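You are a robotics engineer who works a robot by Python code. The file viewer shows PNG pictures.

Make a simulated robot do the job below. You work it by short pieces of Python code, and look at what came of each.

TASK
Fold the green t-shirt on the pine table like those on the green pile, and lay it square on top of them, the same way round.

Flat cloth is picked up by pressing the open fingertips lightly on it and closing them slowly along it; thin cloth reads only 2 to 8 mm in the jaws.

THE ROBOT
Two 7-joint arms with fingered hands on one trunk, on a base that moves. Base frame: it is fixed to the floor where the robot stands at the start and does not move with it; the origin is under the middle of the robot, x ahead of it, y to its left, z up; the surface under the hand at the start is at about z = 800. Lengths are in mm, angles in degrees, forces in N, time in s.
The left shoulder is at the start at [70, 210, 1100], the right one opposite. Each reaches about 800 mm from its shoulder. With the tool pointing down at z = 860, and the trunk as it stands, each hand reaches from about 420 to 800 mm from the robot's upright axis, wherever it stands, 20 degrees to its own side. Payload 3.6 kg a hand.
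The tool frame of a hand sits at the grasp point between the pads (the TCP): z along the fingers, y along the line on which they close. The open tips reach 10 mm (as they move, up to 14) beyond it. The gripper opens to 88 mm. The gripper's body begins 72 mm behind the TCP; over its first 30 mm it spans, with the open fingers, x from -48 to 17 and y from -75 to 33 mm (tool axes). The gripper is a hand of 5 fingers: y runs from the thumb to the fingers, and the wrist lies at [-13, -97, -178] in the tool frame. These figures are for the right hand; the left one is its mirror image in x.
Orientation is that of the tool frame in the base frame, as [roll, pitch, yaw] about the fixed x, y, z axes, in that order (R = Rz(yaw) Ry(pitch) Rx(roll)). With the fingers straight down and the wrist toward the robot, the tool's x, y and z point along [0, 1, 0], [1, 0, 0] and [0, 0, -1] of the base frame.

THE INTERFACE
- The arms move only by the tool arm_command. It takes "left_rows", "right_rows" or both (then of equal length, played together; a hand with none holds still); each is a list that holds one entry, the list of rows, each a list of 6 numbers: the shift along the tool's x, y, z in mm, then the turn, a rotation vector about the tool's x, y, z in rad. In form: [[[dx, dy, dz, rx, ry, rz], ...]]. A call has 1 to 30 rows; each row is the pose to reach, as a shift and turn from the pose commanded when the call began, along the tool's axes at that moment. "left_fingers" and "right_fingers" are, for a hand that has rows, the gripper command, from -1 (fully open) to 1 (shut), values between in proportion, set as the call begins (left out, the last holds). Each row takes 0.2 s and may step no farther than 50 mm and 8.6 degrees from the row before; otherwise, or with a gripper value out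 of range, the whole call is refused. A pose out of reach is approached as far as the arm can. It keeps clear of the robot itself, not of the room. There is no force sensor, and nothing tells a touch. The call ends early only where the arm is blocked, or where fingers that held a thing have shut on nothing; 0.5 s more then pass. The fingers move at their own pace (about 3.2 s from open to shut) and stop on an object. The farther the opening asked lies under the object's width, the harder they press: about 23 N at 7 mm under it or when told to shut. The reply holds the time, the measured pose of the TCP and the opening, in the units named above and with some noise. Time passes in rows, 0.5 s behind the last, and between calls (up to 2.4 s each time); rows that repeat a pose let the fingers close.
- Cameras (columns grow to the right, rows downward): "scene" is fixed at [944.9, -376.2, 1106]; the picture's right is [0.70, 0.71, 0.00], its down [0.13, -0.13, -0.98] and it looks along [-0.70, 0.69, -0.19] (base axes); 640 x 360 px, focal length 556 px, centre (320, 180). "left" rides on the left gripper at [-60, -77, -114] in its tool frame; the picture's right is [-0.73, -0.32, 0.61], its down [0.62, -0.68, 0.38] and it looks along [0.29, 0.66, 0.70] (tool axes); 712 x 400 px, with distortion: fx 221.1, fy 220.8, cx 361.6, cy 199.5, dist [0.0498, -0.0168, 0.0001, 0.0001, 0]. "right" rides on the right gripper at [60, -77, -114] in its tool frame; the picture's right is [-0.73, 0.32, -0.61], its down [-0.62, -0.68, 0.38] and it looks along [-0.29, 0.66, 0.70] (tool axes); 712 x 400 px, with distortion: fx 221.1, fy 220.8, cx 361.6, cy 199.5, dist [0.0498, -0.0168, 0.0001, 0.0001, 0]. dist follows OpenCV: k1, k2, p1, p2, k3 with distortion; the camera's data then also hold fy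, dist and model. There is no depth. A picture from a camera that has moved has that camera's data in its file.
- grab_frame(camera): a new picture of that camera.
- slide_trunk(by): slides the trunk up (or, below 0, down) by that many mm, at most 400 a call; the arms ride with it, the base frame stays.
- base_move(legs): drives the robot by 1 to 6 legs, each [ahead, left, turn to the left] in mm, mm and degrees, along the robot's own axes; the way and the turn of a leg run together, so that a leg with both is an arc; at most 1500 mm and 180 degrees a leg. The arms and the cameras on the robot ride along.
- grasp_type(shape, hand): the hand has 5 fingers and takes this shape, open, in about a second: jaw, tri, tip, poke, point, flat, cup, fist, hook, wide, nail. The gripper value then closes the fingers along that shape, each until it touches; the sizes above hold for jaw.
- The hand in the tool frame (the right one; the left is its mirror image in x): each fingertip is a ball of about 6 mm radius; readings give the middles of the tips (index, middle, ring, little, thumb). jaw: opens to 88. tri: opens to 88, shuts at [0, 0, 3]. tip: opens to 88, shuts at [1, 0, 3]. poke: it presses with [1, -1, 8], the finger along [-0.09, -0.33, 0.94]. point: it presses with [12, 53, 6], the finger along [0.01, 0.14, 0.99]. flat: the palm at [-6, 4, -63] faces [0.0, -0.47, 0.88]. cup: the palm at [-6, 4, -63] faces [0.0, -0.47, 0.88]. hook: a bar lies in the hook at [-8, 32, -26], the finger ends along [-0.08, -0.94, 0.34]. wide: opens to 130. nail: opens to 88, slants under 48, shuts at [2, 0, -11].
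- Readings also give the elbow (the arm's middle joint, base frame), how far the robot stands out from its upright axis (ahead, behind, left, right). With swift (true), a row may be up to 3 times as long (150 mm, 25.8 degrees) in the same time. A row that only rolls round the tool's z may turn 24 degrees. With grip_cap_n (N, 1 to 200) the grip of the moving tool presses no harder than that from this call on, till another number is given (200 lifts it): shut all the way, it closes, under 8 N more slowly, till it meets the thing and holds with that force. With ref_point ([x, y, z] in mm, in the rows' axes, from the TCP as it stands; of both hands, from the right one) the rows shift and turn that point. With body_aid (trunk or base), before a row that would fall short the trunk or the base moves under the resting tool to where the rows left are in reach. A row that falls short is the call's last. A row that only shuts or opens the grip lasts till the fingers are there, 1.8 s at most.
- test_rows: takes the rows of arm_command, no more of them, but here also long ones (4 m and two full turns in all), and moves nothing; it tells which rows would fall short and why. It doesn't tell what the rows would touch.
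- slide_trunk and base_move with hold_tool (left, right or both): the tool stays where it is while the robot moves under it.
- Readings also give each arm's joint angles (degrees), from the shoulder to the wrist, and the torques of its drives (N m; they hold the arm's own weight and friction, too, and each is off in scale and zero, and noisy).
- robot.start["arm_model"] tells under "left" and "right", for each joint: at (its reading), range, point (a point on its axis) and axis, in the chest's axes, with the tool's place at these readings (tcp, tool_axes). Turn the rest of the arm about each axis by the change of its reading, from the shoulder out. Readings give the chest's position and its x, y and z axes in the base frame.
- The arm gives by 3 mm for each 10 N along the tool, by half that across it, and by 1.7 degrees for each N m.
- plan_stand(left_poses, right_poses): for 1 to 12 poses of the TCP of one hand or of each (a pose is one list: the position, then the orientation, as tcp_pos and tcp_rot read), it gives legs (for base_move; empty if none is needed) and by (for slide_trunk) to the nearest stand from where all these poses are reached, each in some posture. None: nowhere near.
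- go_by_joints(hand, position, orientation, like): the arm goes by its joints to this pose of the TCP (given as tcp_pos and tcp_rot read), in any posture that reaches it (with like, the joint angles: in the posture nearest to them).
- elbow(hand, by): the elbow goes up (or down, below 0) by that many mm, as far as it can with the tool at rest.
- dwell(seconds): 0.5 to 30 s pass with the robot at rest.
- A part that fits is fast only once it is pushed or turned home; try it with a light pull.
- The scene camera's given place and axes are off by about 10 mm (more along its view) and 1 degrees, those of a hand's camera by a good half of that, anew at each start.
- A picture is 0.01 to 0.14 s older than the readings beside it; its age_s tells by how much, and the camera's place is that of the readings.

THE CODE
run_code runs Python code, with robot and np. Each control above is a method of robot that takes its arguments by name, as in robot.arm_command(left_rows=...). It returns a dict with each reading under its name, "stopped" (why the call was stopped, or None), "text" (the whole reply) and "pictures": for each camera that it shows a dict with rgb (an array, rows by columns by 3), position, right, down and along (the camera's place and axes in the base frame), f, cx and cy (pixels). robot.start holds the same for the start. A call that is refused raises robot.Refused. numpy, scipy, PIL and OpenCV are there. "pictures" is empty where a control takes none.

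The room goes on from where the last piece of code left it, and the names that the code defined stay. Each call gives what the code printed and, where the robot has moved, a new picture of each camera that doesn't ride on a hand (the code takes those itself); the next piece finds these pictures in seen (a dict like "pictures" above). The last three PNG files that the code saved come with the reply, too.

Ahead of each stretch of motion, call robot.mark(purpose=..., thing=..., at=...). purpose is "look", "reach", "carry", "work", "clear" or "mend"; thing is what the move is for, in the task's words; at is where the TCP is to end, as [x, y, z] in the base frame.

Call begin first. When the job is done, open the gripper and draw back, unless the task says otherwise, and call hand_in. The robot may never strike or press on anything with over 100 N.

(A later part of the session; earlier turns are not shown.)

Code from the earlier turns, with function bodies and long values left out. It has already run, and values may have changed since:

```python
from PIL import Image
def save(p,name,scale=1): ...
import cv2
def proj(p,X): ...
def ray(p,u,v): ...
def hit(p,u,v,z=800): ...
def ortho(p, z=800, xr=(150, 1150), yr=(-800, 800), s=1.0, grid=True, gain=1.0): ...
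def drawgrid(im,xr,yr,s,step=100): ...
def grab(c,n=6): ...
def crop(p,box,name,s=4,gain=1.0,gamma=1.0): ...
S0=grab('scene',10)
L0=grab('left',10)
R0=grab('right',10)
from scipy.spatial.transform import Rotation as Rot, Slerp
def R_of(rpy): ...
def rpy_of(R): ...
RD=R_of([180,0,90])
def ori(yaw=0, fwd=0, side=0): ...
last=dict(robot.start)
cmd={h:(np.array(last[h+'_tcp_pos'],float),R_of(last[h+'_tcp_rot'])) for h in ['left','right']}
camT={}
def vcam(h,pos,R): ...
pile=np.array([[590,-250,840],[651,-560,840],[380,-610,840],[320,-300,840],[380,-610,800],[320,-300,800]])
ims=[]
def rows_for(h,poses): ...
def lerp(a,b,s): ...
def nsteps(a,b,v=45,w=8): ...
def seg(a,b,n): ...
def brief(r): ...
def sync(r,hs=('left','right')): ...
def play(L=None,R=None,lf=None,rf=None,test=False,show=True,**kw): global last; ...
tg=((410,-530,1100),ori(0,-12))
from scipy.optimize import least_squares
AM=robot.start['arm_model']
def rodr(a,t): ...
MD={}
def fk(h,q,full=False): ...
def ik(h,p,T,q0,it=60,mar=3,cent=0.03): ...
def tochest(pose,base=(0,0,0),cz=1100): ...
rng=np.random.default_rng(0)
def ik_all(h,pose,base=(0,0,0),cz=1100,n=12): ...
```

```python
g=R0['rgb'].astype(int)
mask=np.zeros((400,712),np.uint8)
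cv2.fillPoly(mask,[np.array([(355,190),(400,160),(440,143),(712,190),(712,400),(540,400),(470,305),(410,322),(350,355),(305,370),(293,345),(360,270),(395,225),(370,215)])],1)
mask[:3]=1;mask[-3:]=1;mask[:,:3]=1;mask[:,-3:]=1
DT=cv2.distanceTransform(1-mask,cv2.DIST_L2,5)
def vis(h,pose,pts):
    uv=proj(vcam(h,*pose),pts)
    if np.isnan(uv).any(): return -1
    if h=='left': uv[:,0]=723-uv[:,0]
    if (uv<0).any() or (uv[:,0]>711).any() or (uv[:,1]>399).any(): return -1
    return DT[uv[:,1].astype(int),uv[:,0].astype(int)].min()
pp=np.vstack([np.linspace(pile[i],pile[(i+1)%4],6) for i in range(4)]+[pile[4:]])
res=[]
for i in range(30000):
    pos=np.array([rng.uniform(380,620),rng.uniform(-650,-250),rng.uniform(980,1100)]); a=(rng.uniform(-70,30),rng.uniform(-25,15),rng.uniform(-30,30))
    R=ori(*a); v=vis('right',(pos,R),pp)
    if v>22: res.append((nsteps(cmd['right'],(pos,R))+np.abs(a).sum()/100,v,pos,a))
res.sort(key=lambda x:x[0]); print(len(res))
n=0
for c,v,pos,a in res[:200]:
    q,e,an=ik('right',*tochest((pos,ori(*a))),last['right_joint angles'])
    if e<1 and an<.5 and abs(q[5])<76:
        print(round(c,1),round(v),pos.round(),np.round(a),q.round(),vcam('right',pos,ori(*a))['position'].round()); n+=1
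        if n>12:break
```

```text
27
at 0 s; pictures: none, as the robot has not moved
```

```python
res=[]
for i in range(60000):
    pos=np.array([rng.uniform(350,700),rng.uniform(-760,-300),rng.uniform(1000,1150)]); a=(rng.uniform(-40,40),rng.uniform(-20,15),rng.uniform(-25,25))
    R=ori(*a); v=vis('right',(pos,R),pp)
    if v>12: res.append((nsteps(cmd['right'],(pos,R))+np.abs(a).sum()/100,v,pos,a))
res.sort(key=lambda x:x[0]); print(len(res))
n=0
for c,v,pos,a in res[:300]:
    q,e,an=ik('right',*tochest((pos,ori(*a))),last['right_joint angles'],mar=1)
    if e<1 and an<.5:
        print(round(c,1),round(v),pos.round(),np.round(a),q.round(),vcam('right',pos,ori(*a))['position'].round()); n+=1
        if n>25:break
```

```text
1699
6.4 12 [ 519. -350. 1135.] [ -3. -19. -22.] [ 151.   38. -145.   84.  109.  -80.   17.] [ 478. -252. 1240.]
6.6 27 [ 441. -364. 1127.] [ 20. -17. -24.] [ 168.   59. -145.  109.  101.  -80.    3.] [ 359. -288. 1227.]
6.7 31 [ 493. -381. 1143.] [ 27. -20. -21.] [ 155.   53. -138.   91.  108.  -80.  -13.] [ 410. -315. 1250.]
6.7 18 [ 443. -360. 1144.] [ 32. -16. -21.] [ 167.   61. -142.  106.  107.  -80.   -9.] [ 349. -304. 1247.]
7.4 19 [ 473. -404. 1129.] [ 11. -16. -17.] [ 161.   57. -145.   95.  104.  -80.    4.] [ 408. -325. 1239.]
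7.5 24 [ 495. -393. 1134.] [ 14. -20. -17.] [ 155.   51. -143.   87.  110.  -80.   -2.] [ 434. -316. 1247.]
7.5 14 [ 469. -398. 1103.] [ 23. -13. -16.] [ 155.   68. -135.  101.   99.  -80.   -4.] [ 385. -338. 1212.]
7.5 29 [ 445. -383. 1127.] [ 19. -14. -21.] [ 168.   62. -146.  107.  101.  -80.    2.] [ 363. -310. 1230.]
7.6 25 [ 447. -393. 1132.] [ 26. -16. -20.] [ 168.   62. -146.  103.  105.  -80.   -8.] [ 361. -330. 1237.]
7.7 28 [ 493. -412. 1144.] [ 38. -17. -18.] [ 155.   58. -137.   85.  112.  -80.  -30.] [ 401. -369. 1254.]
7.8 33 [ 485. -385. 1146.] [ 34. -20. -22.] [ 157.   56. -138.   93.  108.  -80.  -20.] [ 393. -329. 1251.]
7.8 25 [ 478. -435. 1088.] [ 39. -18. -21.] [ 151.   70. -132.   96.  100.  -80.  -29.] [ 382. -390. 1194.]
8.4 14 [ 532. -482. 1085.] [ 19. -20.  -0.] [ 139.   50. -146.   55.  129.  -80.  -28.] [ 481. -436. 1219.]
8.4 16 [ 367. -436. 1111.] [ 20.   4. -16.] [ 76. 107. -42. 121.  99. -75.  -5.] [ 258. -383. 1200.]
8.5 14 [ 521. -434. 1129.] [ 21. -17.  -8.] [ 147.   53. -138.   71.  116.  -80.  -17.] [ 455. -380. 1252.]
8.5 16 [ 495. -442. 1143.] [ 26. -13.  -8.] [ 155.   59. -141.   77.  117.  -80.  -22.] [ 416. -397. 1262.]
8.5 16 [ 366. -436. 1103.] [ 24.   6. -18.] [ 99. 106. -62. 124.  96. -77.  -9.] [ 250. -388. 1185.]
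8.5 15 [ 383. -436. 1053.] [ 27.  -3. -21.] [ 99. 102. -71. 124.  89. -78. -11.] [ 276. -383. 1143.]
8.5 13 [ 452. -434. 1111.] [ 29.  -8. -15.] [ 166.   76. -141.  100.  102.  -80.  -15.] [ 356. -388. 1217.]
8.5 16 [ 468. -441. 1086.] [ 24. -15. -15.] [ 156.   71. -138.   96.   99.  -80.  -12.] [ 387. -381. 1197.]
8.6 16 [ 377. -439. 1132.] [ 38.   2. -22.] [ 70. 104. -34. 114. 107. -77. -27.] [ 255. -411. 1214.]
8.6 15 [ 518. -469. 1079.] [ 35. -20.  -8.] [ 140.   58. -136.   69.  116.  -80.  -37.] [ 446. -429. 1204.]
8.7 19 [ 482. -467. 1133.] [ 38. -12. -17.] [ 158.   68. -138.   84.  109.  -80.  -36.] [ 382. -430. 1239.]
8.7 25 [ 451. -461. 1095.] [ 39. -10. -18.] [ 168.   79. -144.   98.  102.  -80.  -32.] [ 347. -427. 1197.]
8.7 29 [ 495. -473. 1102.] [ 40. -16. -15.] [ 150.   65. -136.   79.  111.  -80.  -40.] [ 405. -437. 1216.]
8.7 17 [ 473. -472. 1068.] [ 38. -18. -17.] [ 151.   73. -136.   91.  101.  -80.  -33.] [ 383. -427. 1180.]
at 0 s; pictures: none, as the robot has not moved
```

```python
def simpath(h,poses,q0,base=(0,0,0),cz=1100,verbose=False):
    q=np.array(q0,float); worst=0; Q=[]
    for ps in poses:
        q,e,a=ik(h,*tochest(ps,base,cz),q,it=25,mar=2)
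        worst=max(worst,e+a*3); Q.append(q)
        if verbose: print(np.round(ps[0]),q.round(),round(e,1),round(a,1))
    return worst,np.array(Q)
a0=(cmd['right'][0]+[0,0,100],cmd['right'][1])
for pos,a in [((420,-500,1110),(10,-8,-8)),((400,-520,1100),(10,-5,-5)),((410,-540,1100),(5,-8,-3)),((390,-480,1100),(15,-3,-12))]:
    tg=(pos,ori(*a)); w,Q=simpath('right',seg(a0,tg,10),last['right_joint angles'],cz=1200)
    print(pos,a,vis('right',tg,pp),round(w,1),Q[-1].round(),vcam('right',*tg)['position'].round())
```

```text
(420, -500, 1110) (10, -8, -8) 7.1937995 0.0 [ 83.  95. -65. 104.  89. -78.  -4.] [ 347. -438. 1225.]
(400, -520, 1100) (10, -5, -5) 3.1969 0.0 [110. 100. -91. 103.  90. -77.  -9.] [ 322. -464. 1216.]
(410, -540, 1100) (5, -8, -3) 6.0 0.0 [104.  96. -87.  96.  90. -79.  -6.] [ 344. -481. 1221.]
(390, -480, 1100) (15, -3, -12) 12.384499 0.0 [110. 104. -91. 117.  85. -75.  -6.] [ 300. -420. 1204.]
at 0 s; pictures: none, as the robot has not moved
```

```python
tg=((410,-490,1120),ori(15,-6,-12))
print(vis('right',tg,pp),simpath('right',seg(a0,tg,10),last['right_joint angles'],cz=1200)[1][-1].round())
robot.mark(purpose='look',thing='green pile',at=[410,-490,1120])
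r=robot.slide_trunk(by=100); last=r; brief(r); sync(r)
L1=grab('left'); R1=grab('right')
path=seg(cmd['right'],tg,nsteps(cmd['right'],tg))
t=play(R=path,test=True)
if 'fall short' not in t['text'] or 'would fall short' not in t['text']:
    play(R=path)
    R2=grab('right',10)
    crop(R2,(0,0,712,400),'a.png',2,1.5)
    Image.fromarray(ortho(R2,z=840,xr=(200,800),yr=(-800,-100),s=1.6,gain=1.5)).save('b.png')
Image.fromarray(np.hstack([ortho(L1,xr=(150,1050),yr=(-300,700),s=0.8,gain=1.4),ortho(R1,xr=(150,1050),yr=(-500,500),s=0.8,gain=1.4)])).save('c.png')
```

```text
15.981398 [ 82.  98. -64. 109.  89. -76.  -7.]
t 1.8 stopped None
  left [466.1, 291.6, 1175.0] [-179.9, 0.1, 90.0] w 87.7 q [-10.9, 119.5, 27.1, 120.7, 95.5, -59.5, 47.7] elbow [126.0, 471.0, 1355.0]
  right [527.7, -127.1, 1156.0] [-179.9, 0.1, 90.0] w 87.7 q [131.1, 39.5, -115.4, 110.5, 84.8, -67.6, 71.3] elbow [269.0, -385.0, 1358.0]
  base [4.2, 0.2, 0.2] chest [3.0, 0.7, 1200.2]
every row is in reach
right fingertips at the last pose, as now bent (base frame): [[454.0, -474.0, 1113.0], [459.0, -487.0, 1115.0], [463.0, -499.0, 1121.0], [465.0, -509.0, 1139.0], [360.0, -504.0, 1125.0]]
t 5.1 stopped None
  left [465.2, 290.3, 1175.6] [-179.9, 0.0, 90.0] w 87.7 q [-11.0, 119.5, 27.1, 120.7, 95.5, -59.4, 47.7] elbow [126.0, 471.0, 1355.0]
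  right [408.6, -490.8, 1121.5] [-174.0, 11.9, 106.4] w 87.7 q [118.3, 98.2, -94.9, 110.0, 85.9, -81.2, -7.9] elbow [58.0, -518.0, 1191.0]
  base [4.2, 0.2, 0.2] chest [1.9, -0.5, 1200.6]
at 5 s; pictures: scene, a.png, b.png, c.png
```

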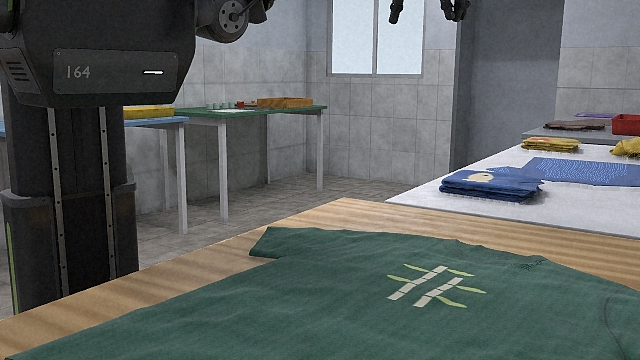

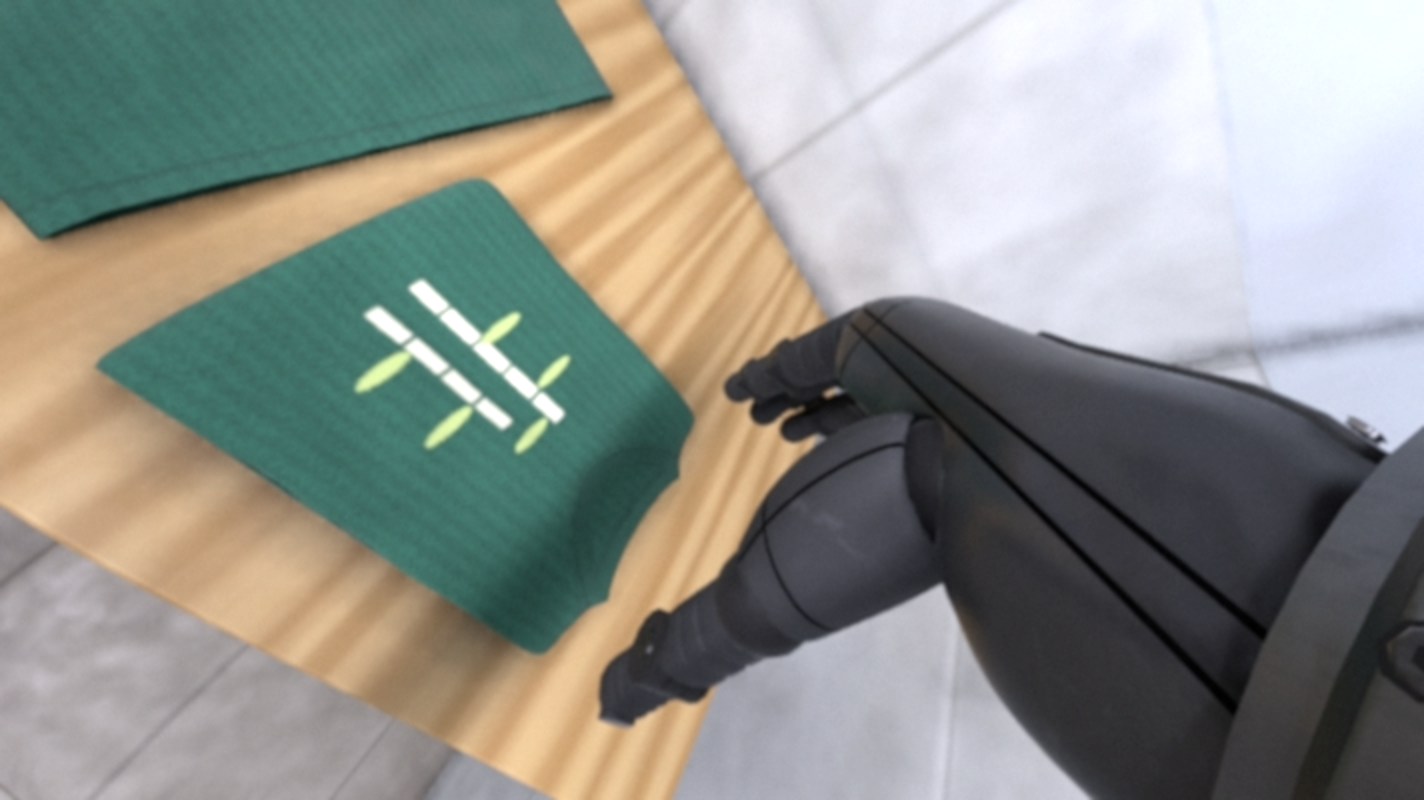

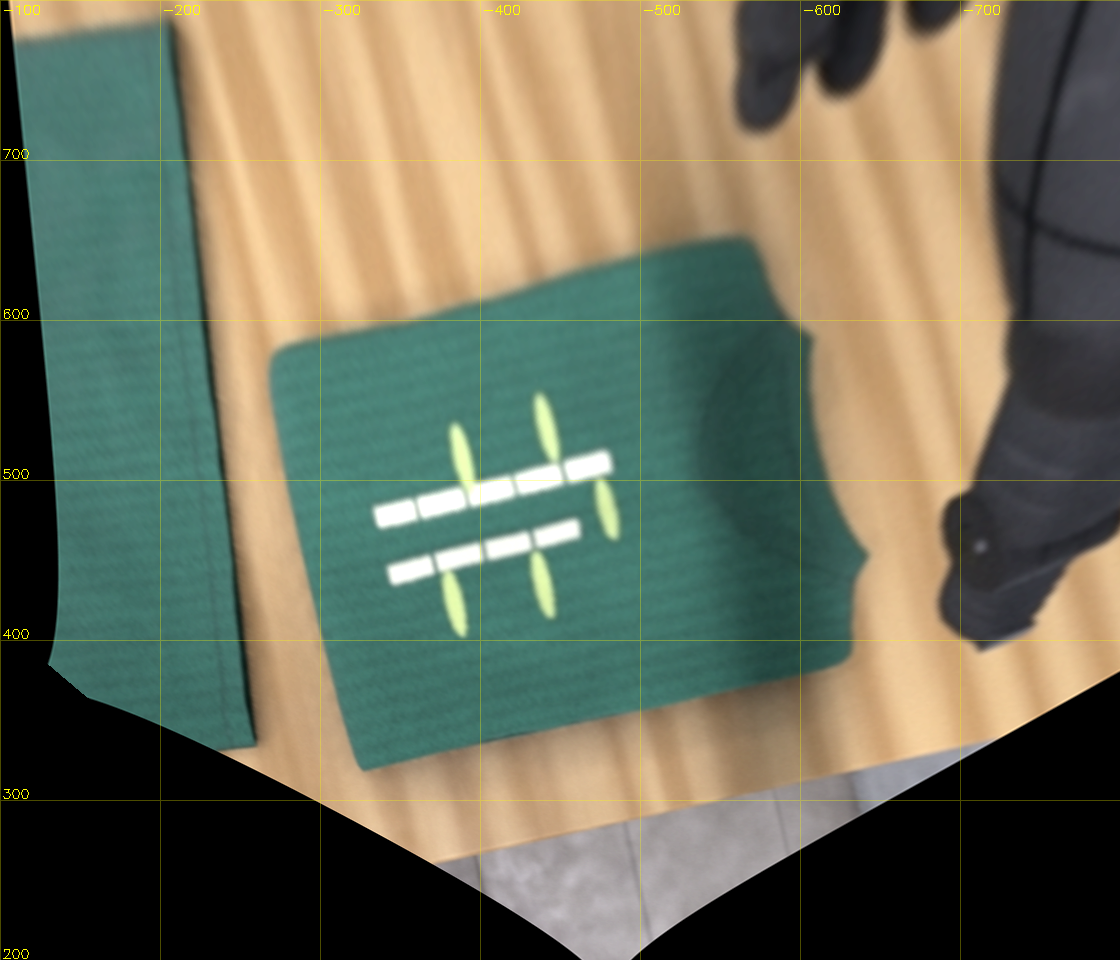

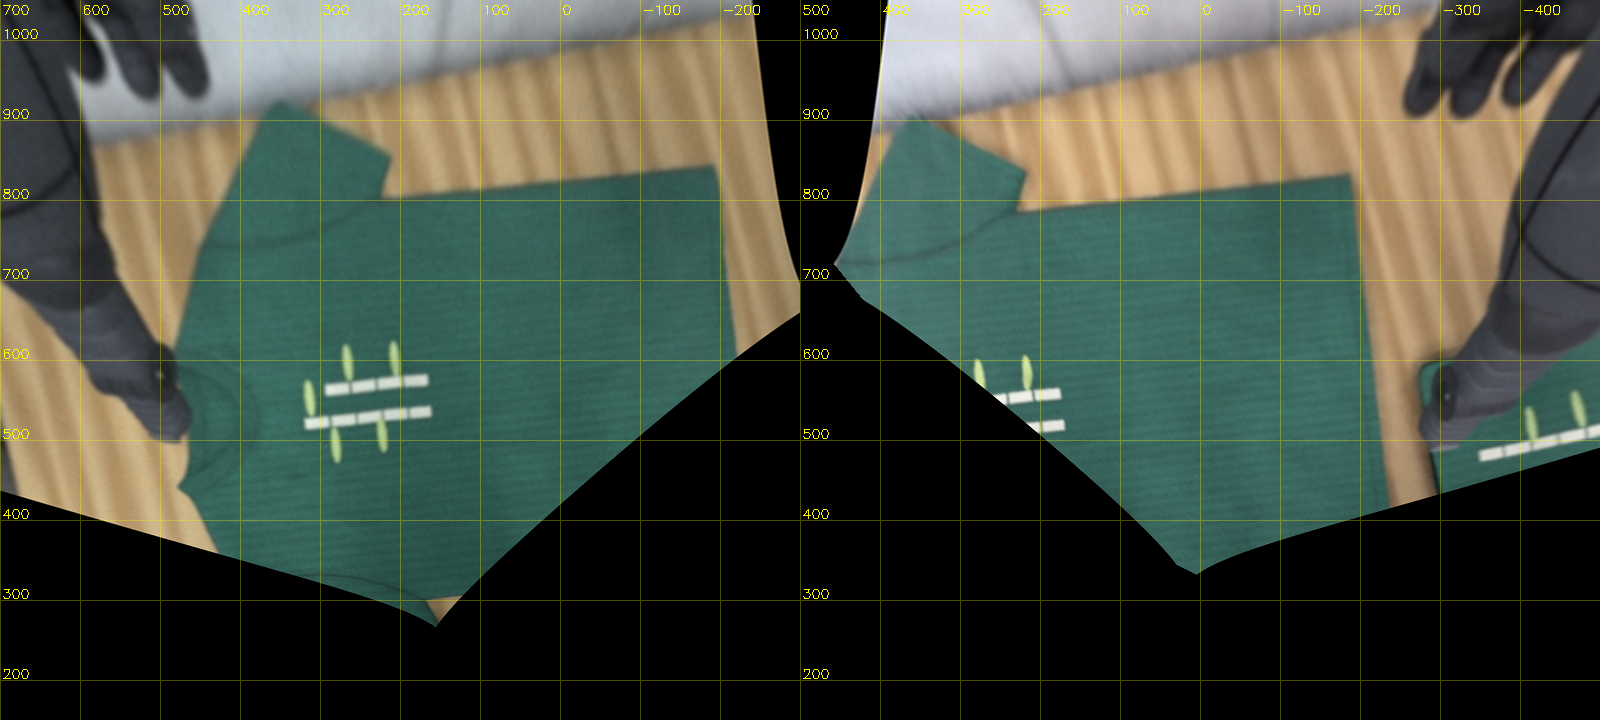

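```python
crop(R2,(0,20,320,140),'a.png',4.6,2.0,0.8)
# centroids of the green leaves and white segments in each view
from scipy import ndimage as ndi
def blobs(p,box):
    im=p['rgb'].astype(float); x0,y0,x1,y1=box
    sub=im[y0:y1,x0:x1]; r=sub[...,0]; bg=np.median(r)
    m=r>bg+0.6*(np.percentile(r,99.5)-bg)
    lab,n=ndi.label(m); out=[]
    for i in range(1,n+1):
        if (lab==i).sum()<8: continue
        cy,cx=ndi.center_of_mass(r-bg,lab,i); col=sub[lab==i].mean(0)
        out.append((cx+x0,cy+y0,(lab==i).sum(),'leaf' if col[2]<0.82*col[1] else 'white'))
    return out
for nm,p,box,z in [('L0',L0,(415,180,525,285),803),('L1',L1,(400,200,500,300),803),('R0',R0,(0,70,60,160),803),('R1',R1,(0,100,90,200),803),('S',S0,(380,258,495,315),803),('R2',R2,(170,135,290,232),840),('R0p',R0,(352,352,440,400),840),('R1p',R1,(310,345,400,400),840)]:
    print(nm)
    for b in blobs(p,box): print('  ',np.round(b[:2],1),b[2:],hit(p,b[0],b[1],z).round(1))
```

```text
L0
   [488.1 193.2] (np.int64(116), 'white') [574.2 179.1 803. ]
   [462.2 191.3] (np.int64(32), 'leaf') [605.4 206.2 803. ]
   [471.7 206.1] (np.int64(121), 'white') [571.9 211.7 803. ]
   [509.1 208.2] (np.int64(125), 'white') [534.6 174.3 803. ]
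   [438.4 214.7] (np.int64(67), 'leaf') [595.3 264.5 803. ]
   [456.7 219.6] (np.int64(116), 'white') [567.3 244.9 803. ]
   [492.3 220.9] (np.int64(149), 'white') [532.2 204.6 803. ]
   [442.4 232. ] (np.int64(118), 'white') [563.5 277.4 803. ]
   [473.6 241.1] (np.int64(419), 'white') [521.7 246.1 803. ]
   [430.4 248.7] (np.int64(91), 'leaf') [550.8 311.8 803. ]
   [444.3 259.8] (np.int64(141), 'white') [521.7 302.2 803. ]
   [467.1 267.5] (np.int64(128), 'leaf') [493.5 279.1 803. ]
L1
   [477.  211.9] (np.int64(48), 'leaf') [601.9 207.5 803. ]
   [496.  215.6] (np.int64(54), 'white') [574.  186.5 803. ]
   [478.6 229.8] (np.int64(201), 'white') [569.1 228.8 803. ]
   [455.1 230.3] (np.int64(53), 'leaf') [595.5 265.7 803. ]
   [484.3 252.9] (np.int64(273), 'white') [526.7 249.1 803. ]
   [459.5 245.8] (np.int64(94), 'white') [563.1 278.2 803. ]
   [449. 260.] (np.int64(72), 'leaf') [550.6 312.9 803. ]
   [461.7 270.3] (np.int64(110), 'white') [521.3 303.7 803. ]
   [482.1 277.4] (np.int64(83), 'leaf') [493.1 280.5 803. ]
R0
   [21.5 93.1] (np.int64(351), 'leaf') [577.3 215.6 803. ]
   [ 23.  116.3] (np.int64(411), 'white') [557.6 190.5 803. ]
   [  2. 144.] (np.int64(37), 'white') [522.7 172.9 803. ]
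R1
   [  9.6 111.1] (np.int64(159), 'leaf') [581.5 274.1 803. ]
   [  4.1 135.8] (np.int64(96), 'white') [551.6 246.2 803. ]
   [ 33.6 143.8] (np.int64(455), 'white') [564.  219.9 803. ]
   [ 50.4 161.3] (np.int64(277), 'white') [556.8 189.4 803. ]
   [  4.2 171.7] (np.int64(107), 'white') [516.8 204.7 803. ]
   [ 22.4 182.1] (np.int64(266), 'white') [517.9 182.4 803. ]
S
   [416.  267.8] (np.int64(51), 'leaf') [451.3 329.1 803. ]
   [439.4 268.8] (np.int64(58), 'white') [480.2 351.9 803. ]
   [460.2 272.6] (np.int64(58), 'leaf') [512.7 360.2 803. ]
   [429.3 275. ] (np.int64(60), 'white') [485. 317. 803.]
   [409.6 279.5] (np.int64(109), 'white') [475.1 279.6 803. ]
   [454.8 280.6] (np.int64(66), 'white') [525.4 324.2 803. ]
   [406.9 287.2] (np.int64(81), 'white') [490.8 251.7 803. ]
   [444.8 286.6] (np.int64(55), 'white') [528.3 292.7 803. ]
   [470.3 288.9] (np.int64(66), 'leaf') [558.9 311.3 803. ]
   [433.9 292.4] (np.int64(69), 'white') [529.6 262.9 803. ]
   [395.6 295.5] (np.int64(69), 'white') [498.3 215.4 803. ]
   [422.3 301.3] (np.int64(95), 'white') [536.3 225.1 803. ]
   [457.2 304.5] (np.int64(32), 'leaf') [575.6 249.4 803. ]
R2
   [287.4 135.7] (np.int64(11), 'leaf') [ 611.7 -368.6  840. ]
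   [237.7 168.2] (np.int64(679), 'white') [ 491.3 -387.6  840. ]
   [193.8 162. ] (np.int64(171), 'white') [ 443.7 -356.2  840. ]
   [203.1 180.9] (np.int64(300), 'white') [ 438.3 -385.   840. ]
   [276.1 185.5] (np.int64(65), 'leaf') [ 531.4 -441.7  840. ]
   [230.3 192.8] (np.int64(127), 'white') [ 459.  -417.1  840. ]
   [273.6 203.2] (np.int64(108), 'white') [ 508.4 -466.5  840. ]
   [246.3 206.4] (np.int64(110), 'white') [ 466.7 -447.5  840. ]
   [224.3 212.5] (np.int64(103), 'leaf') [ 435.  -439.1  840. ]
   [265.3 217.1] (np.int64(60), 'leaf') [ 481.9 -479.2  840. ]
R0p
   [415.9 375. ] (np.int64(60), 'leaf') [ 530.8 -439.3  840. ]
   [391.8 375.8] (np.int64(9), 'leaf') [ 511.5 -385.3  840. ]
   [364.1 389. ] (np.int64(138), 'white') [ 480.1 -337.7  840. ]
   [379.9 391.6] (np.int64(134), 'white') [ 486.3 -367.8  840. ]
   [402.7 394.5] (np.int64(234), 'white') [ 497.3 -415.3  840. ]
   [423.3 396.3] (np.int64(78), 'white') [ 509.4 -462.9  840. ]
R1p
   [355.6 381.3] (np.int64(557), 'white') [ 493.5 -394.1  840. ]
   [377.9 368.4] (np.int64(41), 'leaf') [ 529. -439.  840.]
   [384.5 397.5] (np.int64(8), 'leaf') [ 493.1 -471.1  840. ]
at 5 s; pictures: a.png
```

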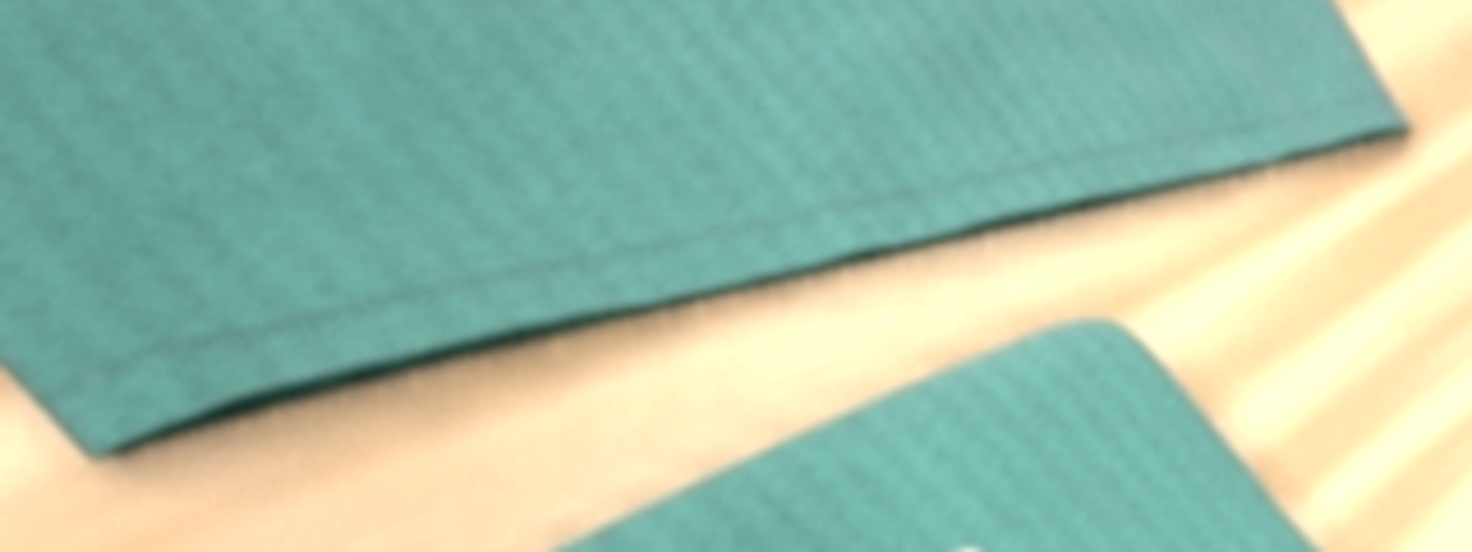

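```python
def feat(im):
    im=im.astype(np.float32)+1
    return np.clip((im[...,0]/im[...,1]-0.55)/0.3,0,1).astype(np.float32)
def patch(p,c,z,half,s=2):
    im=ortho(p,z=z,xr=(c[0]-half,c[0]+half),yr=(c[1]-half,c[1]+half),s=s,grid=False)
    return im
def match(pr,po,c,z,half=22,srch=30,off=(0,0),s=2):
    A=patch(pr,c,z,half); c2=(c[0]+off[0],c[1]+off[1]); B=patch(po,c2,z,half+srch)
    rr=cv2.matchTemplate(feat(B),feat(A),cv2.TM_CCOEFF_NORMED)
    i,j=np.unravel_index(rr.argmax(),rr.shape)
    X=np.array([c2[0]+srch-i/s,c2[1]+srch-j/s,z])
    ok=(B[i:i+2*half*s,j:j+2*half*s].sum(-1)>0).mean()>0.97
    return X,rr.max(),ok
views={'L0':('left',L0),'L1':('left',L1),'R0':('right',R0),'R1':('right',R1),'R2':('right',R2),'S':('scene',S0)}
offs={'L0':(0,0),'L1':(0,0),'R0':(-16,7),'R1':(-16,7),'R2':(-16,7),'S':(-40,48)}
F={'leafA':((600,207),803,'L1',['L0','R0','R1','S']),'leafB':((596,265),803,'L1',['L0','S']),'ends':((555,172),803,'L1',['L0','R1','S']),
   'leafC':((495,280),803,'L1',['L0','S']),'leafD':((505,222),803,'L1',['L0','S']),'top':((535,312),803,'L1',['L0','S']),
   'armpit':((803,222),803,'L1',['L0','R0','R1']),'slv':((855,213),803,'L1',['L0','R0','R1']),
   'hemfar':((843,-193),803,'L1',['R0','R1','R2']),'neck':((442,475),803,'L1',['L0','S']),
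   'pleafA':((518,-386),840,'R2',['R0','R1']),'pleafB':((533,-442),840,'R2',['R0','R1']),'pcorner':((648,-565),840,'R2',['R0'])}
obs=[]
for k,(c,z,ref,oth) in F.items():
    X=np.array([c[0],c[1],z],float); obs.append((k,ref,proj(views[ref][1],X)))
    for o in oth:
        off=np.array(offs[o])-offs[ref]
        Y,sc,ok=match(views[ref][1],views[o][1],c,z,half=20 if k[0]=='p' else 24,srch=18,off=off)
        print(k,o,(Y-X)[:2],round(float(sc),2),ok)
        if ok and sc>0.8: obs.append((k,o,proj(views[o][1],Y)))
```

```text
leafA L0 [ 0.5 -1.5] 1.0 True
leafA R0 [-16.5   9. ] 0.89 False
leafA R1 [-17.5   8. ] 0.98 True
leafA S [-40.5  43. ] 0.69 True
leafB L0 [ 0.5 -1.5] 1.0 True
leafB S [-39.  45.] 0.84 True
ends L0 [ 0.5 -1.5] 1.0 True
ends R1 [-16.5   7. ] 0.99 True
ends S [-36.5  40. ] 0.91 True
leafC L0 [ 0.5 -1. ] 1.0 True
leafC S [-39.5  48.5] 0.89 True
leafD L0 [ 0.5 -1.5] 1.0 True
leafD S [-41.5  50. ] 0.88 True
top L0 [ 0.5 -1. ] 1.0 True
top S [-40.5  47. ] 0.88 True
armpit L0 [ 0.  -1.5] 0.99 True
armpit R0 [-15.5   2. ] 0.98 True
armpit R1 [-16.    2.5] 0.99 True
slv L0 [ 2.  -2.5] 1.0 True
slv R0 [-16.5   2.5] 0.99 True
slv R1 [-17.5   3. ] 0.99 True
hemfar R0 [-11.    3.5] 1.0 True
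hemfar R1 [-11.5   5. ] 1.0 True
hemfar R2 [-11.5   4. ] 0.99 True
neck L0 [ 0.  -0.5] 1.0 True
neck S [-22.  33.] 0.89 True
pleafA R0 [-0.5  3.5] 0.97 True
pleafA R1 [-1.  4.] 0.96 True
pleafB R0 [-1.5  2.5] 0.98 True
pleafB R1 [-1.5  3. ] 0.98 True
pcorner R0 [ 0.5 11.5] 0.98 True
at 5 s; pictures: none, as the robot has not moved
```

```python
st=robot.start
def tips_world(r,h): return np.array(r[h+'_tcp_pos'])+R_of(r[h+'_tcp_rot']).apply(np.array(r[h+'_fingertips']))
def overlay(p,pts,box,s,rad=6,gain=2.2):
    im=Image.fromarray(np.clip(p['rgb']*gain,0,255).astype(np.uint8)).crop(box); im=np.array(im.resize((im.width*s,im.height*s),Image.BICUBIC))
    for X in pts:
        uv=proj(p,X); d=(X-p['position'])@p['along']
        if np.isnan(uv).any(): continue
        cv2.circle(im,(int((uv[0]-box[0])*s),int((uv[1]-box[1])*s)),int(rad*p['f']/d*s),(255,0,0),1)
    return im
a=overlay(L0,tips_world(st,'left'),(290,140,430,340),4); b=overlay(R0,tips_world(st,'right'),(280,170,420,370),4)
Image.fromarray(np.hstack([a,b])).save('a.png')
Image.fromarray(overlay(S0,np.vstack([tips_world(st,'left'),tips_world(st,'right')]),(130,40,490,150),4)).save('b.png')
```

```text
at 5 s; pictures: a.png, b.png
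```

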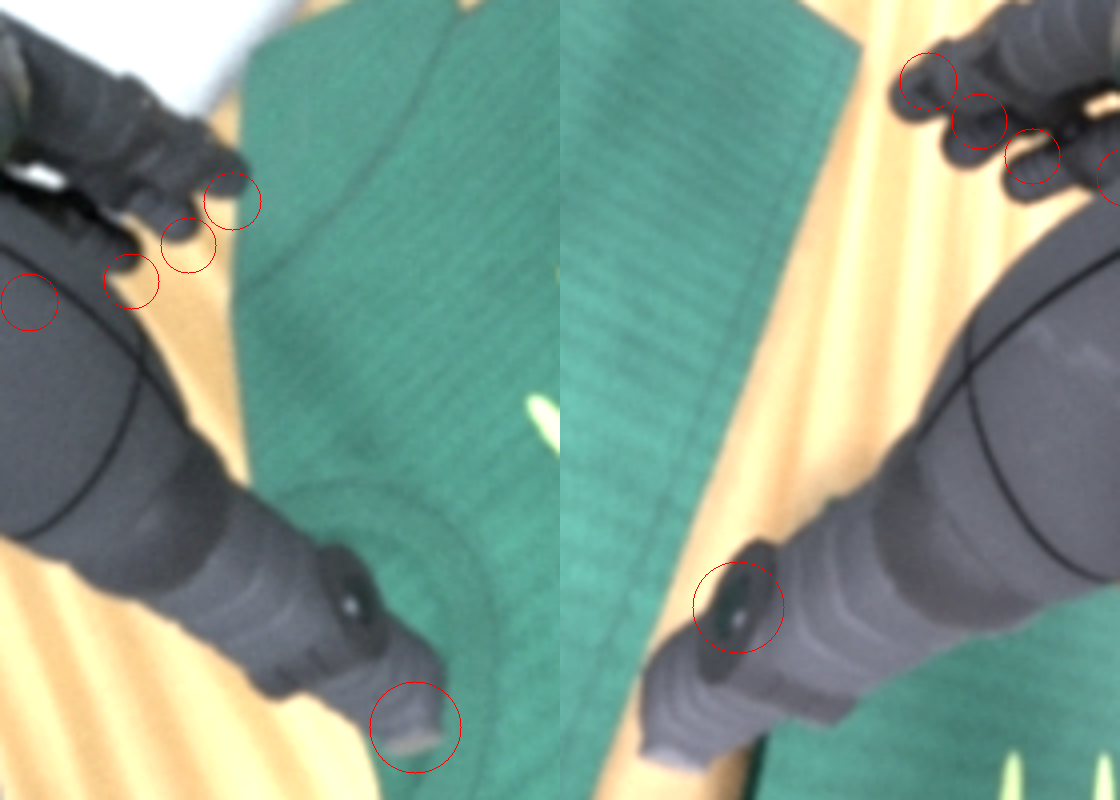

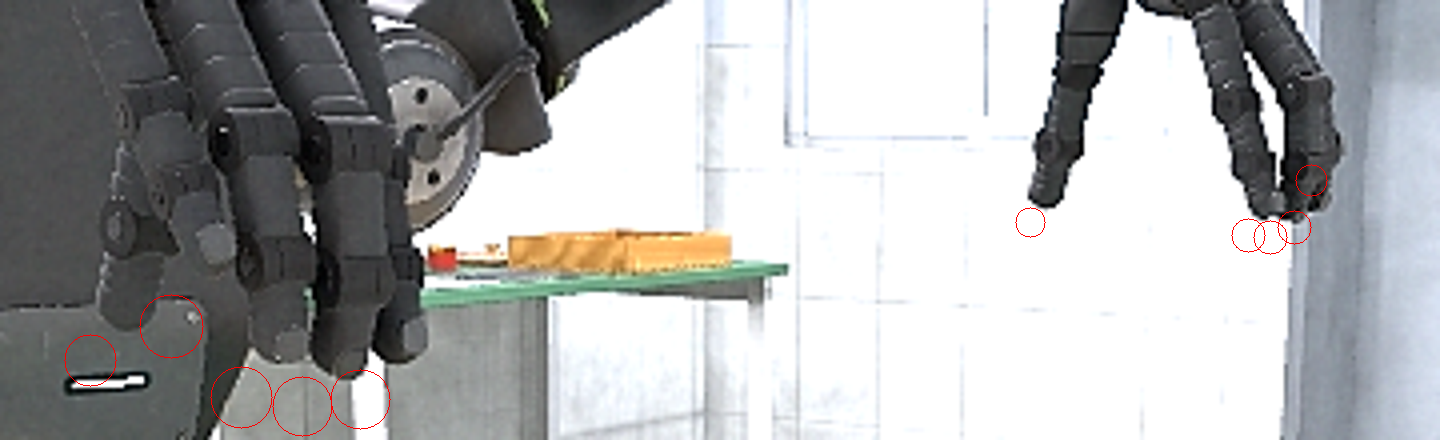

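```python
tipsT={'right':np.array([[5,49.5,2],[-9,50,3],[-23,50,0],[-36,48,-16],[0,-50,1]],float)}
tipsT['left']=tipsT['right']*[-1,1,1]
def tw(h): return np.array(st[h+'_tcp_pos'])+R_of(st[h+'_tcp_rot']).apply(tipsT[h])
known=[]
for i,uv in zip([0,1,2,4],[(346.3,183),(334.5,194.5),(319.3,202),(392,318.8)]): known.append(('L0',tw('left')[i],np.array(uv),1.2 if i<4 else 4))
for i,uv in zip([0,1,2,4],[(369,194.3),(382,205.5),(397,214.5),(310,352)]): known.append(('R0',tw('right')[i],np.array(uv),1.2 if i<4 else 4))
for i,uv in zip([4,3,2,1,0],[(161.8,115.8),(183,100.8),(200,123.3),(215.3,126.8),(230,123.3)]): known.append(('S',tw('right')[i],np.array(uv),1.5))
for i,uv in zip([4,0,1,2],[(391.5,88.3),(446.5,90.5),(453,91),(458.8,88.8)]): known.append(('S',tw('left')[i],np.array(uv),1.5))
def corr(p,e):
    q=dict(p); A=np.array([p['right'],p['down'],p['along']]).T
    q['position']=p['position']+A@e[:3]; B=A@Rot.from_rotvec(np.radians(e[3:6])).as_matrix()
    q['right'],q['down'],q['along']=B.T
    return q
names=list(F); ci={'left':0,'right':1,'scene':2}
def resid(x):
    E=x[:18].reshape(3,6); X=x[18:].reshape(-1,3); r=[]
    V={k:corr(p,E[ci[c]]) for k,(c,p) in views.items()}
    for k,v,uv in obs: r+=list((proj(V[v],X[names.index(k)])-uv)/(0.5 if v!='S' else 1.0))
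    for v,Xk,uv,sg in known: r+=list((proj(V[v],Xk)-uv)/sg)
    r+=list((E/np.array([[6,6,8,.6,.6,.6],[6,6,8,.6,.6,.6],[10,10,15,1,1,1]])).ravel())
    flat=[i for i,k in enumerate(names) if k[0]!='p']; zm=X[flat,2].mean()
    r+=list((X[flat,2]-zm)/3)
    return np.array(r)
x0=np.r_[np.zeros(18),np.array([[*F[k][0],F[k][1]] for k in names],float).ravel()]
so=least_squares(resid,x0,loss='soft_l1',f_scale=1.5)
E=so.x[:18].reshape(3,6); print(E.round(2)); cov=np.linalg.inv(so.jac.T@so.jac); sd=np.sqrt(np.diag(cov))
for k,X,s_ in zip(names,so.x[18:].reshape(-1,3),sd[18:].reshape(-1,3)): print(k,X.round(1),s_.round(1))
r=resid(so.x); print(r[:2*len(obs)].round(1)); print(r[2*len(obs):2*len(obs)+2*len(known)].round(1))
```

```text
[[ 1.900e-01  6.260e+00  3.110e+00  4.000e-02  4.900e-01 -5.300e-01]
 [ 2.380e+00 -2.790e+00  1.125e+01  3.600e-01  1.500e-01 -1.000e-02]
 [ 1.700e-01  7.120e+00 -1.456e+01 -7.000e-01 -4.500e-01 -1.230e+00]]
leafA [592.3 206.9 807.4] [1.7 1.2 2.3]
leafB [587.3 263.3 808.7] [1.7 1.2 2. ]
ends [549.3 172.1 805.9] [1.6 1.1 1.9]
leafC [489.7 278.3 806.5] [1.6 1.2 2.2]
leafD [499.6 221.3 807.6] [1.6 1.2 2.2]
top [528.  309.2 807.8] [1.6 1.3 2.1]
armpit [798.2 221.6 800.3] [2.4 1.5 2.5]
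slv [847.8 212.3 802.3] [2.7 1.6 2.5]
hemfar [ 838.3 -190.   805.6] [2.2 1.5 2.3]
neck [437.8 472.2 799.3] [1.8 2.4 2.8]
pleafA [ 530.7 -385.9  834.4] [1.8 1.2 2.3]
pleafB [ 545.  -441.9  835.6] [1.9 1.2 2.6]
pcorner [ 666.7 -566.9  828.6] [2.4 1.8 3.4]
[ 0.3  0.4 -0.   0.2  0.3 -0.3  0.7  0.2 -0.   0.1  0.9  0.1  0.2  0.
  0.2  0.1 -0.  -0.2  0.5  0.1 -0.1 -0.1  0.   0.1 -0.2  0.2 -0.1 -0.1
 -0.2  0.1 -0.7  0.4  0.4  0.1  0.1  0.1  1.2  0.1 -0.  -0.6 -0.4 -0.6
 -0.5 -0.1 -0.   0.5  0.4 -0.7  0.   0.3 -0.4 -0.5  0.4  0.2 -0.5  0.1
 -0.   0.4  0.2  1.5  0.5 -0.6 -0.3 -0.1 -0.1 -0.1 -1.1 -0.6 -0.  -0.
 -0.2 -0.2  0.3  0.2 -0.3  0.1  0.1 -0.6  0.2  0.5 -0.2  0.1  0.1 -0.1]
[-0.5  0.  -0.3 -0.3  0.4  1.   0.  -1.   0.3  0.  -0.4  0.2 -0.5  0.6
  1.  -2.1  0.9 -1.3  0.1  1.4 -0.1 -0.2 -0.2 -0.6 -0.6  0.2  0.6 -0.7
 -0.2  0.2 -0.6  0.2 -0.7  0.2]
at 5 s; pictures: none, as the robot has not moved
```

```python
CE={'left':E[0],'right':E[1],'scene':E[2]}
def G(c,n=6): 
    p=grab(c,n); q=corr(p,CE[c]); q['raw']=p; q['cam']=c; return q
V={k:corr(p,CE[c]) for k,(c,p) in views.items()}
HM=cv2.dilate(mask,np.ones((9,9),np.uint8)); HM[:3]=0;HM[-3:]=0;HM[:,:3]=0;HM[:,-3:]=0
HM=np.zeros((400,712),np.uint8); cv2.fillPoly(HM,[np.array([(355,190),(400,160),(440,143),(712,190),(712,400),(540,400),(470,305),(410,322),(350,355),(305,370),(293,345),(360,270),(395,225),(370,215)])],1)
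HML=np.zeros((400,712),np.uint8); cv2.fillPoly(HML,[np.array([(356,185),(320,150),(275,130),(0,135),(0,400),(150,400),(160,350),(250,260),(280,275),(355,318),(400,335),(408,300),(350,250),(328,212)])],1)
def mosaic(vs,z=803,xr=(100,1000),yr=(-700,650),s=1.0,gain=1.4,step=100):
    out=None
    for c,p in vs:
        q=dict(p); im=p['rgb'].copy(); im=np.maximum(im,1)
        if c=='right': im[HM>0]=0
        if c=='left': im[HML>0]=0
        q['rgb']=im; o=ortho(q,z,xr,yr,s,False,gain)
        q['rgb']=((im.sum(-1,keepdims=True)>0)*np.ones(3)*255).astype(np.uint8); m=ortho(q,z,xr,yr,s,False).min(-1)>250
        if out is None: out=np.zeros_like(o); done=np.zeros(m.shape,bool)
        sel=m&~done; out[sel]=o[sel]; done|=m
    return drawgrid(out,xr,yr,s,step)
M=mosaic([('left',V['L1']),('right',V['R2']),('right',V['R1']),('scene',V['S'])],s=1.1)
Image.fromarray(M).save('a.png')
Image.fromarray(mosaic([('right',V['R2'])],z=832,xr=(280,720),yr=(-700,-220),s=2.2,step=50)).save('b.png')
```

```text
at 5 s; pictures: a.png, b.png
```

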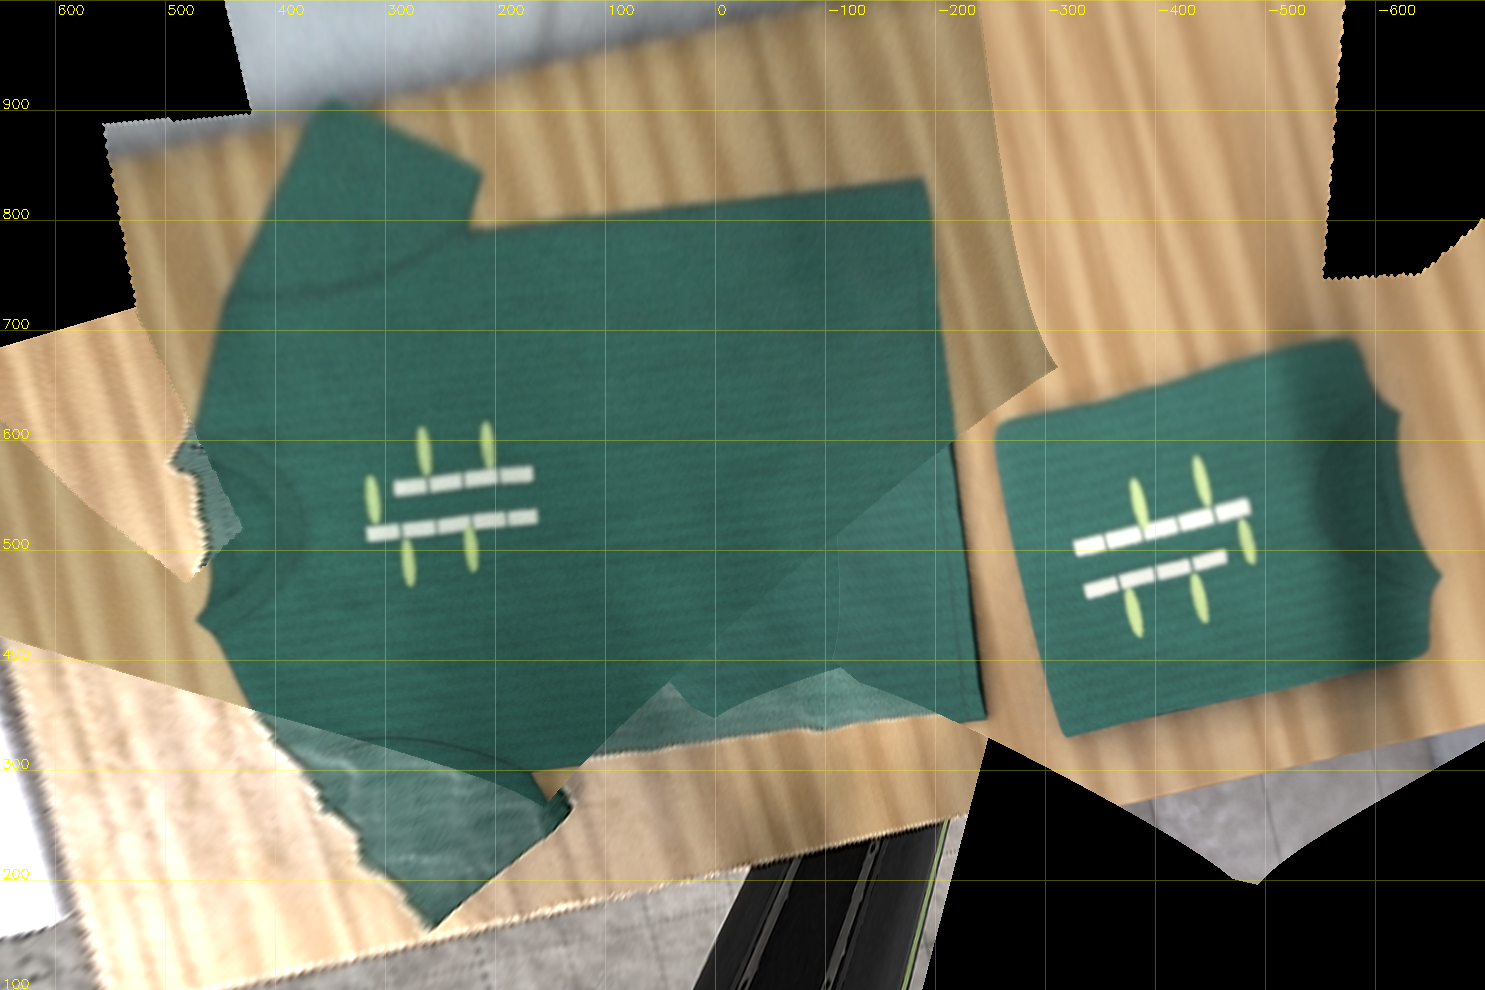

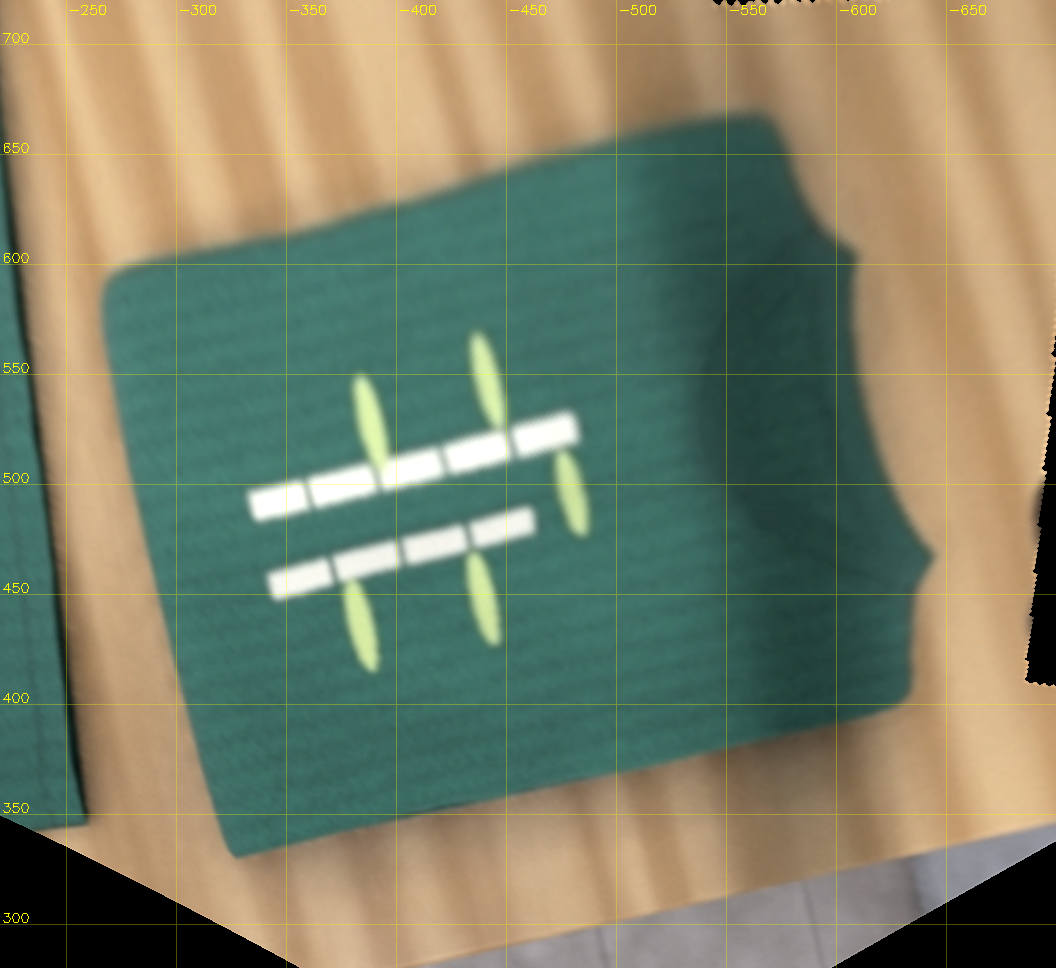

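```python
S1=G('scene',6)
crop(S1,(0,0,200,330),'a.png',3,2.5,0.8)
Sx=S1
def on_y(p,u,v,y):
    d=ray(p,u,v); return p['position']+d*(y-p['position'][1])/d[1]
for u,v in [(80,200),(55,200),(108,200),(118,75),(135,200)]: print(u,v,on_y(Sx,u,v,0).round())
# shirt frame
H0=np.array([592,-218.]); U=np.array([-0.113,0.9936]); W=np.array([0.9936,0.113]); 
def sh(al,lat,z): return np.r_[H0+al*U+lat*W,z]
TA=12.7; TN=np.array([np.cos(np.radians(TA)),np.sin(np.radians(TA))]); TL=np.array([-TN[1],TN[0]]); T0=np.array([205.,0])
def tb(d,l,z=None):
    p=T0+d*TN+l*TL
    return p if z is None else np.r_[p,z]
def totb(p): return np.array([(np.array(p[:2])-T0)@TN,(np.array(p[:2])-T0)@TL])
print('pile',[totb(p).round() for p in [(598,-268),(330,-326),(402,-634),(670,-568),(467,-644),(604,-609)]])
print('grasps',totb(sh(22,128,0)),totb(sh(640,135,0)),'robot',totb((4,0)))
def best(h,pose,base,cz,q0s):
    b=(1e9,None)
    for q0 in q0s:
        q,e,a=ik(h,*tochest(pose,base,cz),q0,it=50)
        if e+3*a<b[0]: b=(e+3*a,q)
    return b
QN=[[70,35,-80,70,50,-55,45]]; QNL=[[70,35,80,70,-50,-55,-45]]
for yw in (30,45,60,75):
  for dd in (-195,-170):
    for l in (-40,0):
      for cz in (1100,1170):
        base=(*tb(dd,l),TA)
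        r_=best('right',(sh(22,128,806),ori(6.5+yw)),base,cz,QN); l_=best('left',(sh(640,135,806),ori(6.5)),base,cz,QNL)
        print(yw,dd,l,cz,'R',round(r_[0]),r_[1].round(),'L',round(l_[0]),l_[1].round())
```

```text
80 200 [-85.   0. 849.]
55 200 [-221.    0.  824.]
108 200 [ 41.   0. 872.]
118 75 [ 105.    0. 1084.]
135 200 [143.   0. 891.]
pile [array([ 324., -348.]), array([  50., -346.]), array([  53., -662.]), array([ 329., -656.]), array([ 114., -686.]), array([ 255., -682.])]
grasps [ 459.23499846 -289.7261538 ] [533.06387391 323.89107347] robot [-196.08244333   44.18908707]
30 -195 -40 1100 R 0 [ 70.  43. -77.  70.  75. -47.   3.] L 4 [ 76.  10.  75.  14. -46. -51. -40.]
30 -195 -40 1170 R 0 [ 64.  39. -78.  61.  76. -39.  -2.] L 24 [ 70.   9.  84.  16. -47. -44. -47.]
30 -195 0 1100 R 0 [ 69.  46. -76.  66.  81. -47.  -6.] L 0 [ 74.  -0.  74.  29. -45. -54. -43.]
30 -195 0 1170 R 0 [ 63.  41. -76.  58.  82. -39. -12.] L 13 [ 71.  11.  80.   5. -53. -39. -35.]
30 -170 -40 1100 R 0 [ 69.  48. -78.  78.  72. -47.   8.] L 0 [ 73.  -2.  77.  41. -41. -60. -53.]
30 -170 -40 1170 R 0 [ 63.  44. -80.  71.  71. -38.   5.] L 0 [ 69.   7.  77.  21. -40. -47. -49.]
30 -170 0 1100 R 0 [ 68.  51. -77.  75.  78. -46.   0.] L 0 [ 72.  -9.  76.  48. -41. -61. -53.]
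30 -170 0 1170 R 0 [ 62.  47. -78.  68.  78. -38.  -4.] L 0 [ 67.  -3.  78.  35. -39. -50. -51.]
45 -195 -40 1100 R 0 [ 69.  41. -74.  62.  90. -50. -25.] L 4 [ 76.  10.  75.  14. -46. -51. -40.]
45 -195 -40 1170 R 0 [ 63.  36. -73.  52.  92. -44. -34.] L 24 [ 70.   9.  84.  16. -47. -44. -47.]
45 -195 0 1100 R 0 [ 68.  43. -72.  57.  94. -52. -33.] L 0 [ 74.  -0.  74.  29. -45. -54. -43.]
45 -195 0 1170 R 0 [ 62.  37. -70.  47.  97. -47. -43.] L 13 [ 71.  11.  80.   5. -53. -39. -35.]
45 -170 -40 1100 R 0 [ 68.  46. -76.  72.  88. -48. -20.] L 0 [ 73.  -2.  77.  41. -41. -60. -53.]
45 -170 -40 1170 R 0 [ 62.  42. -76.  63.  90. -42. -27.] L 0 [ 69.   7.  77.  21. -40. -47. -49.]
45 -170 0 1100 R 0 [ 67.  48. -74.  68.  93. -50. -28.] L 0 [ 72.  -9.  76.  48. -41. -61. -53.]
45 -170 0 1170 R 0 [ 61.  44. -73.  59.  95. -44. -36.] L 0 [ 67.  -3.  78.  35. -39. -50. -51.]
60 -195 -40 1100 R 0 [ 69.  36. -70.  50. 100. -59. -51.] L 4 [ 76.  10.  75.  14. -46. -51. -40.]
60 -195 -40 1170 R 0 [ 64.  30. -68.  38. 102. -55. -61.] L 24 [ 70.   9.  84.  16. -47. -44. -47.]
60 -195 0 1100 R 0 [ 70.  37. -68.  44. 103. -62. -58.] L 0 [ 74.  -0.  74.  29. -45. -54. -43.]
60 -195 0 1170 R 0 [ 65.  29. -65.  28. 104. -59. -70.] L 13 [ 71.  11.  80.   5. -53. -39. -35.]
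60 -170 -40 1100 R 0 [ 68.  42. -72.  62. 100. -56. -45.] L 0 [ 73.  -2.  77.  41. -41. -60. -53.]
60 -170 -40 1170 R 0 [ 61.  37. -71.  53. 101. -52. -53.] L 0 [ 69.   7.  77.  21. -40. -47. -49.]
60 -170 0 1100 R 0 [ 68.  44. -70.  57. 103. -59. -52.] L 0 [ 72.  -9.  76.  48. -41. -61. -53.]
60 -170 0 1170 R 0 [ 61.  38. -68.  47. 104. -55. -61.] L 0 [ 67.  -3.  78.  35. -39. -50. -51.]
75 -195 -40 1100 R 0 [ 72.  28. -69.  32. 107. -71. -74.] L 4 [ 76.  10.  75.  14. -46. -51. -40.]
75 -195 -40 1170 R 9 [ 67.  21. -65.  19. 106. -68. -85.] L 24 [ 70.   9.  84.  16. -47. -44. -47.]
75 -195 0 1100 R 0 [ 76.  22. -66.  12. 107. -77. -88.] L 0 [ 74.  -0.  74.  29. -45. -54. -43.]
75 -195 0 1170 R 18 [ 68.  24. -65.  17. 107. -70. -89.] L 13 [ 71.  11.  80.   5. -53. -39. -35.]
75 -170 -40 1100 R 0 [ 70.  37. -71.  50. 107. -67. -66.] L 0 [ 73.  -2.  77.  41. -41. -60. -53.]
75 -170 -40 1170 R 0 [ 64.  30. -68.  37. 107. -64. -76.] L 0 [ 69.   7.  77.  21. -40. -47. -49.]
75 -170 0 1100 R 0 [ 70.  37. -70.  43. 109. -70. -73.] L 0 [ 72.  -9.  76.  48. -41. -61. -53.]
75 -170 0 1170 R 0 [ 65.  29. -66.  26. 108. -69. -85.] L 0 [ 67.  -3.  78.  35. -39. -50. -51.]
at 5 s; pictures: a.png
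```

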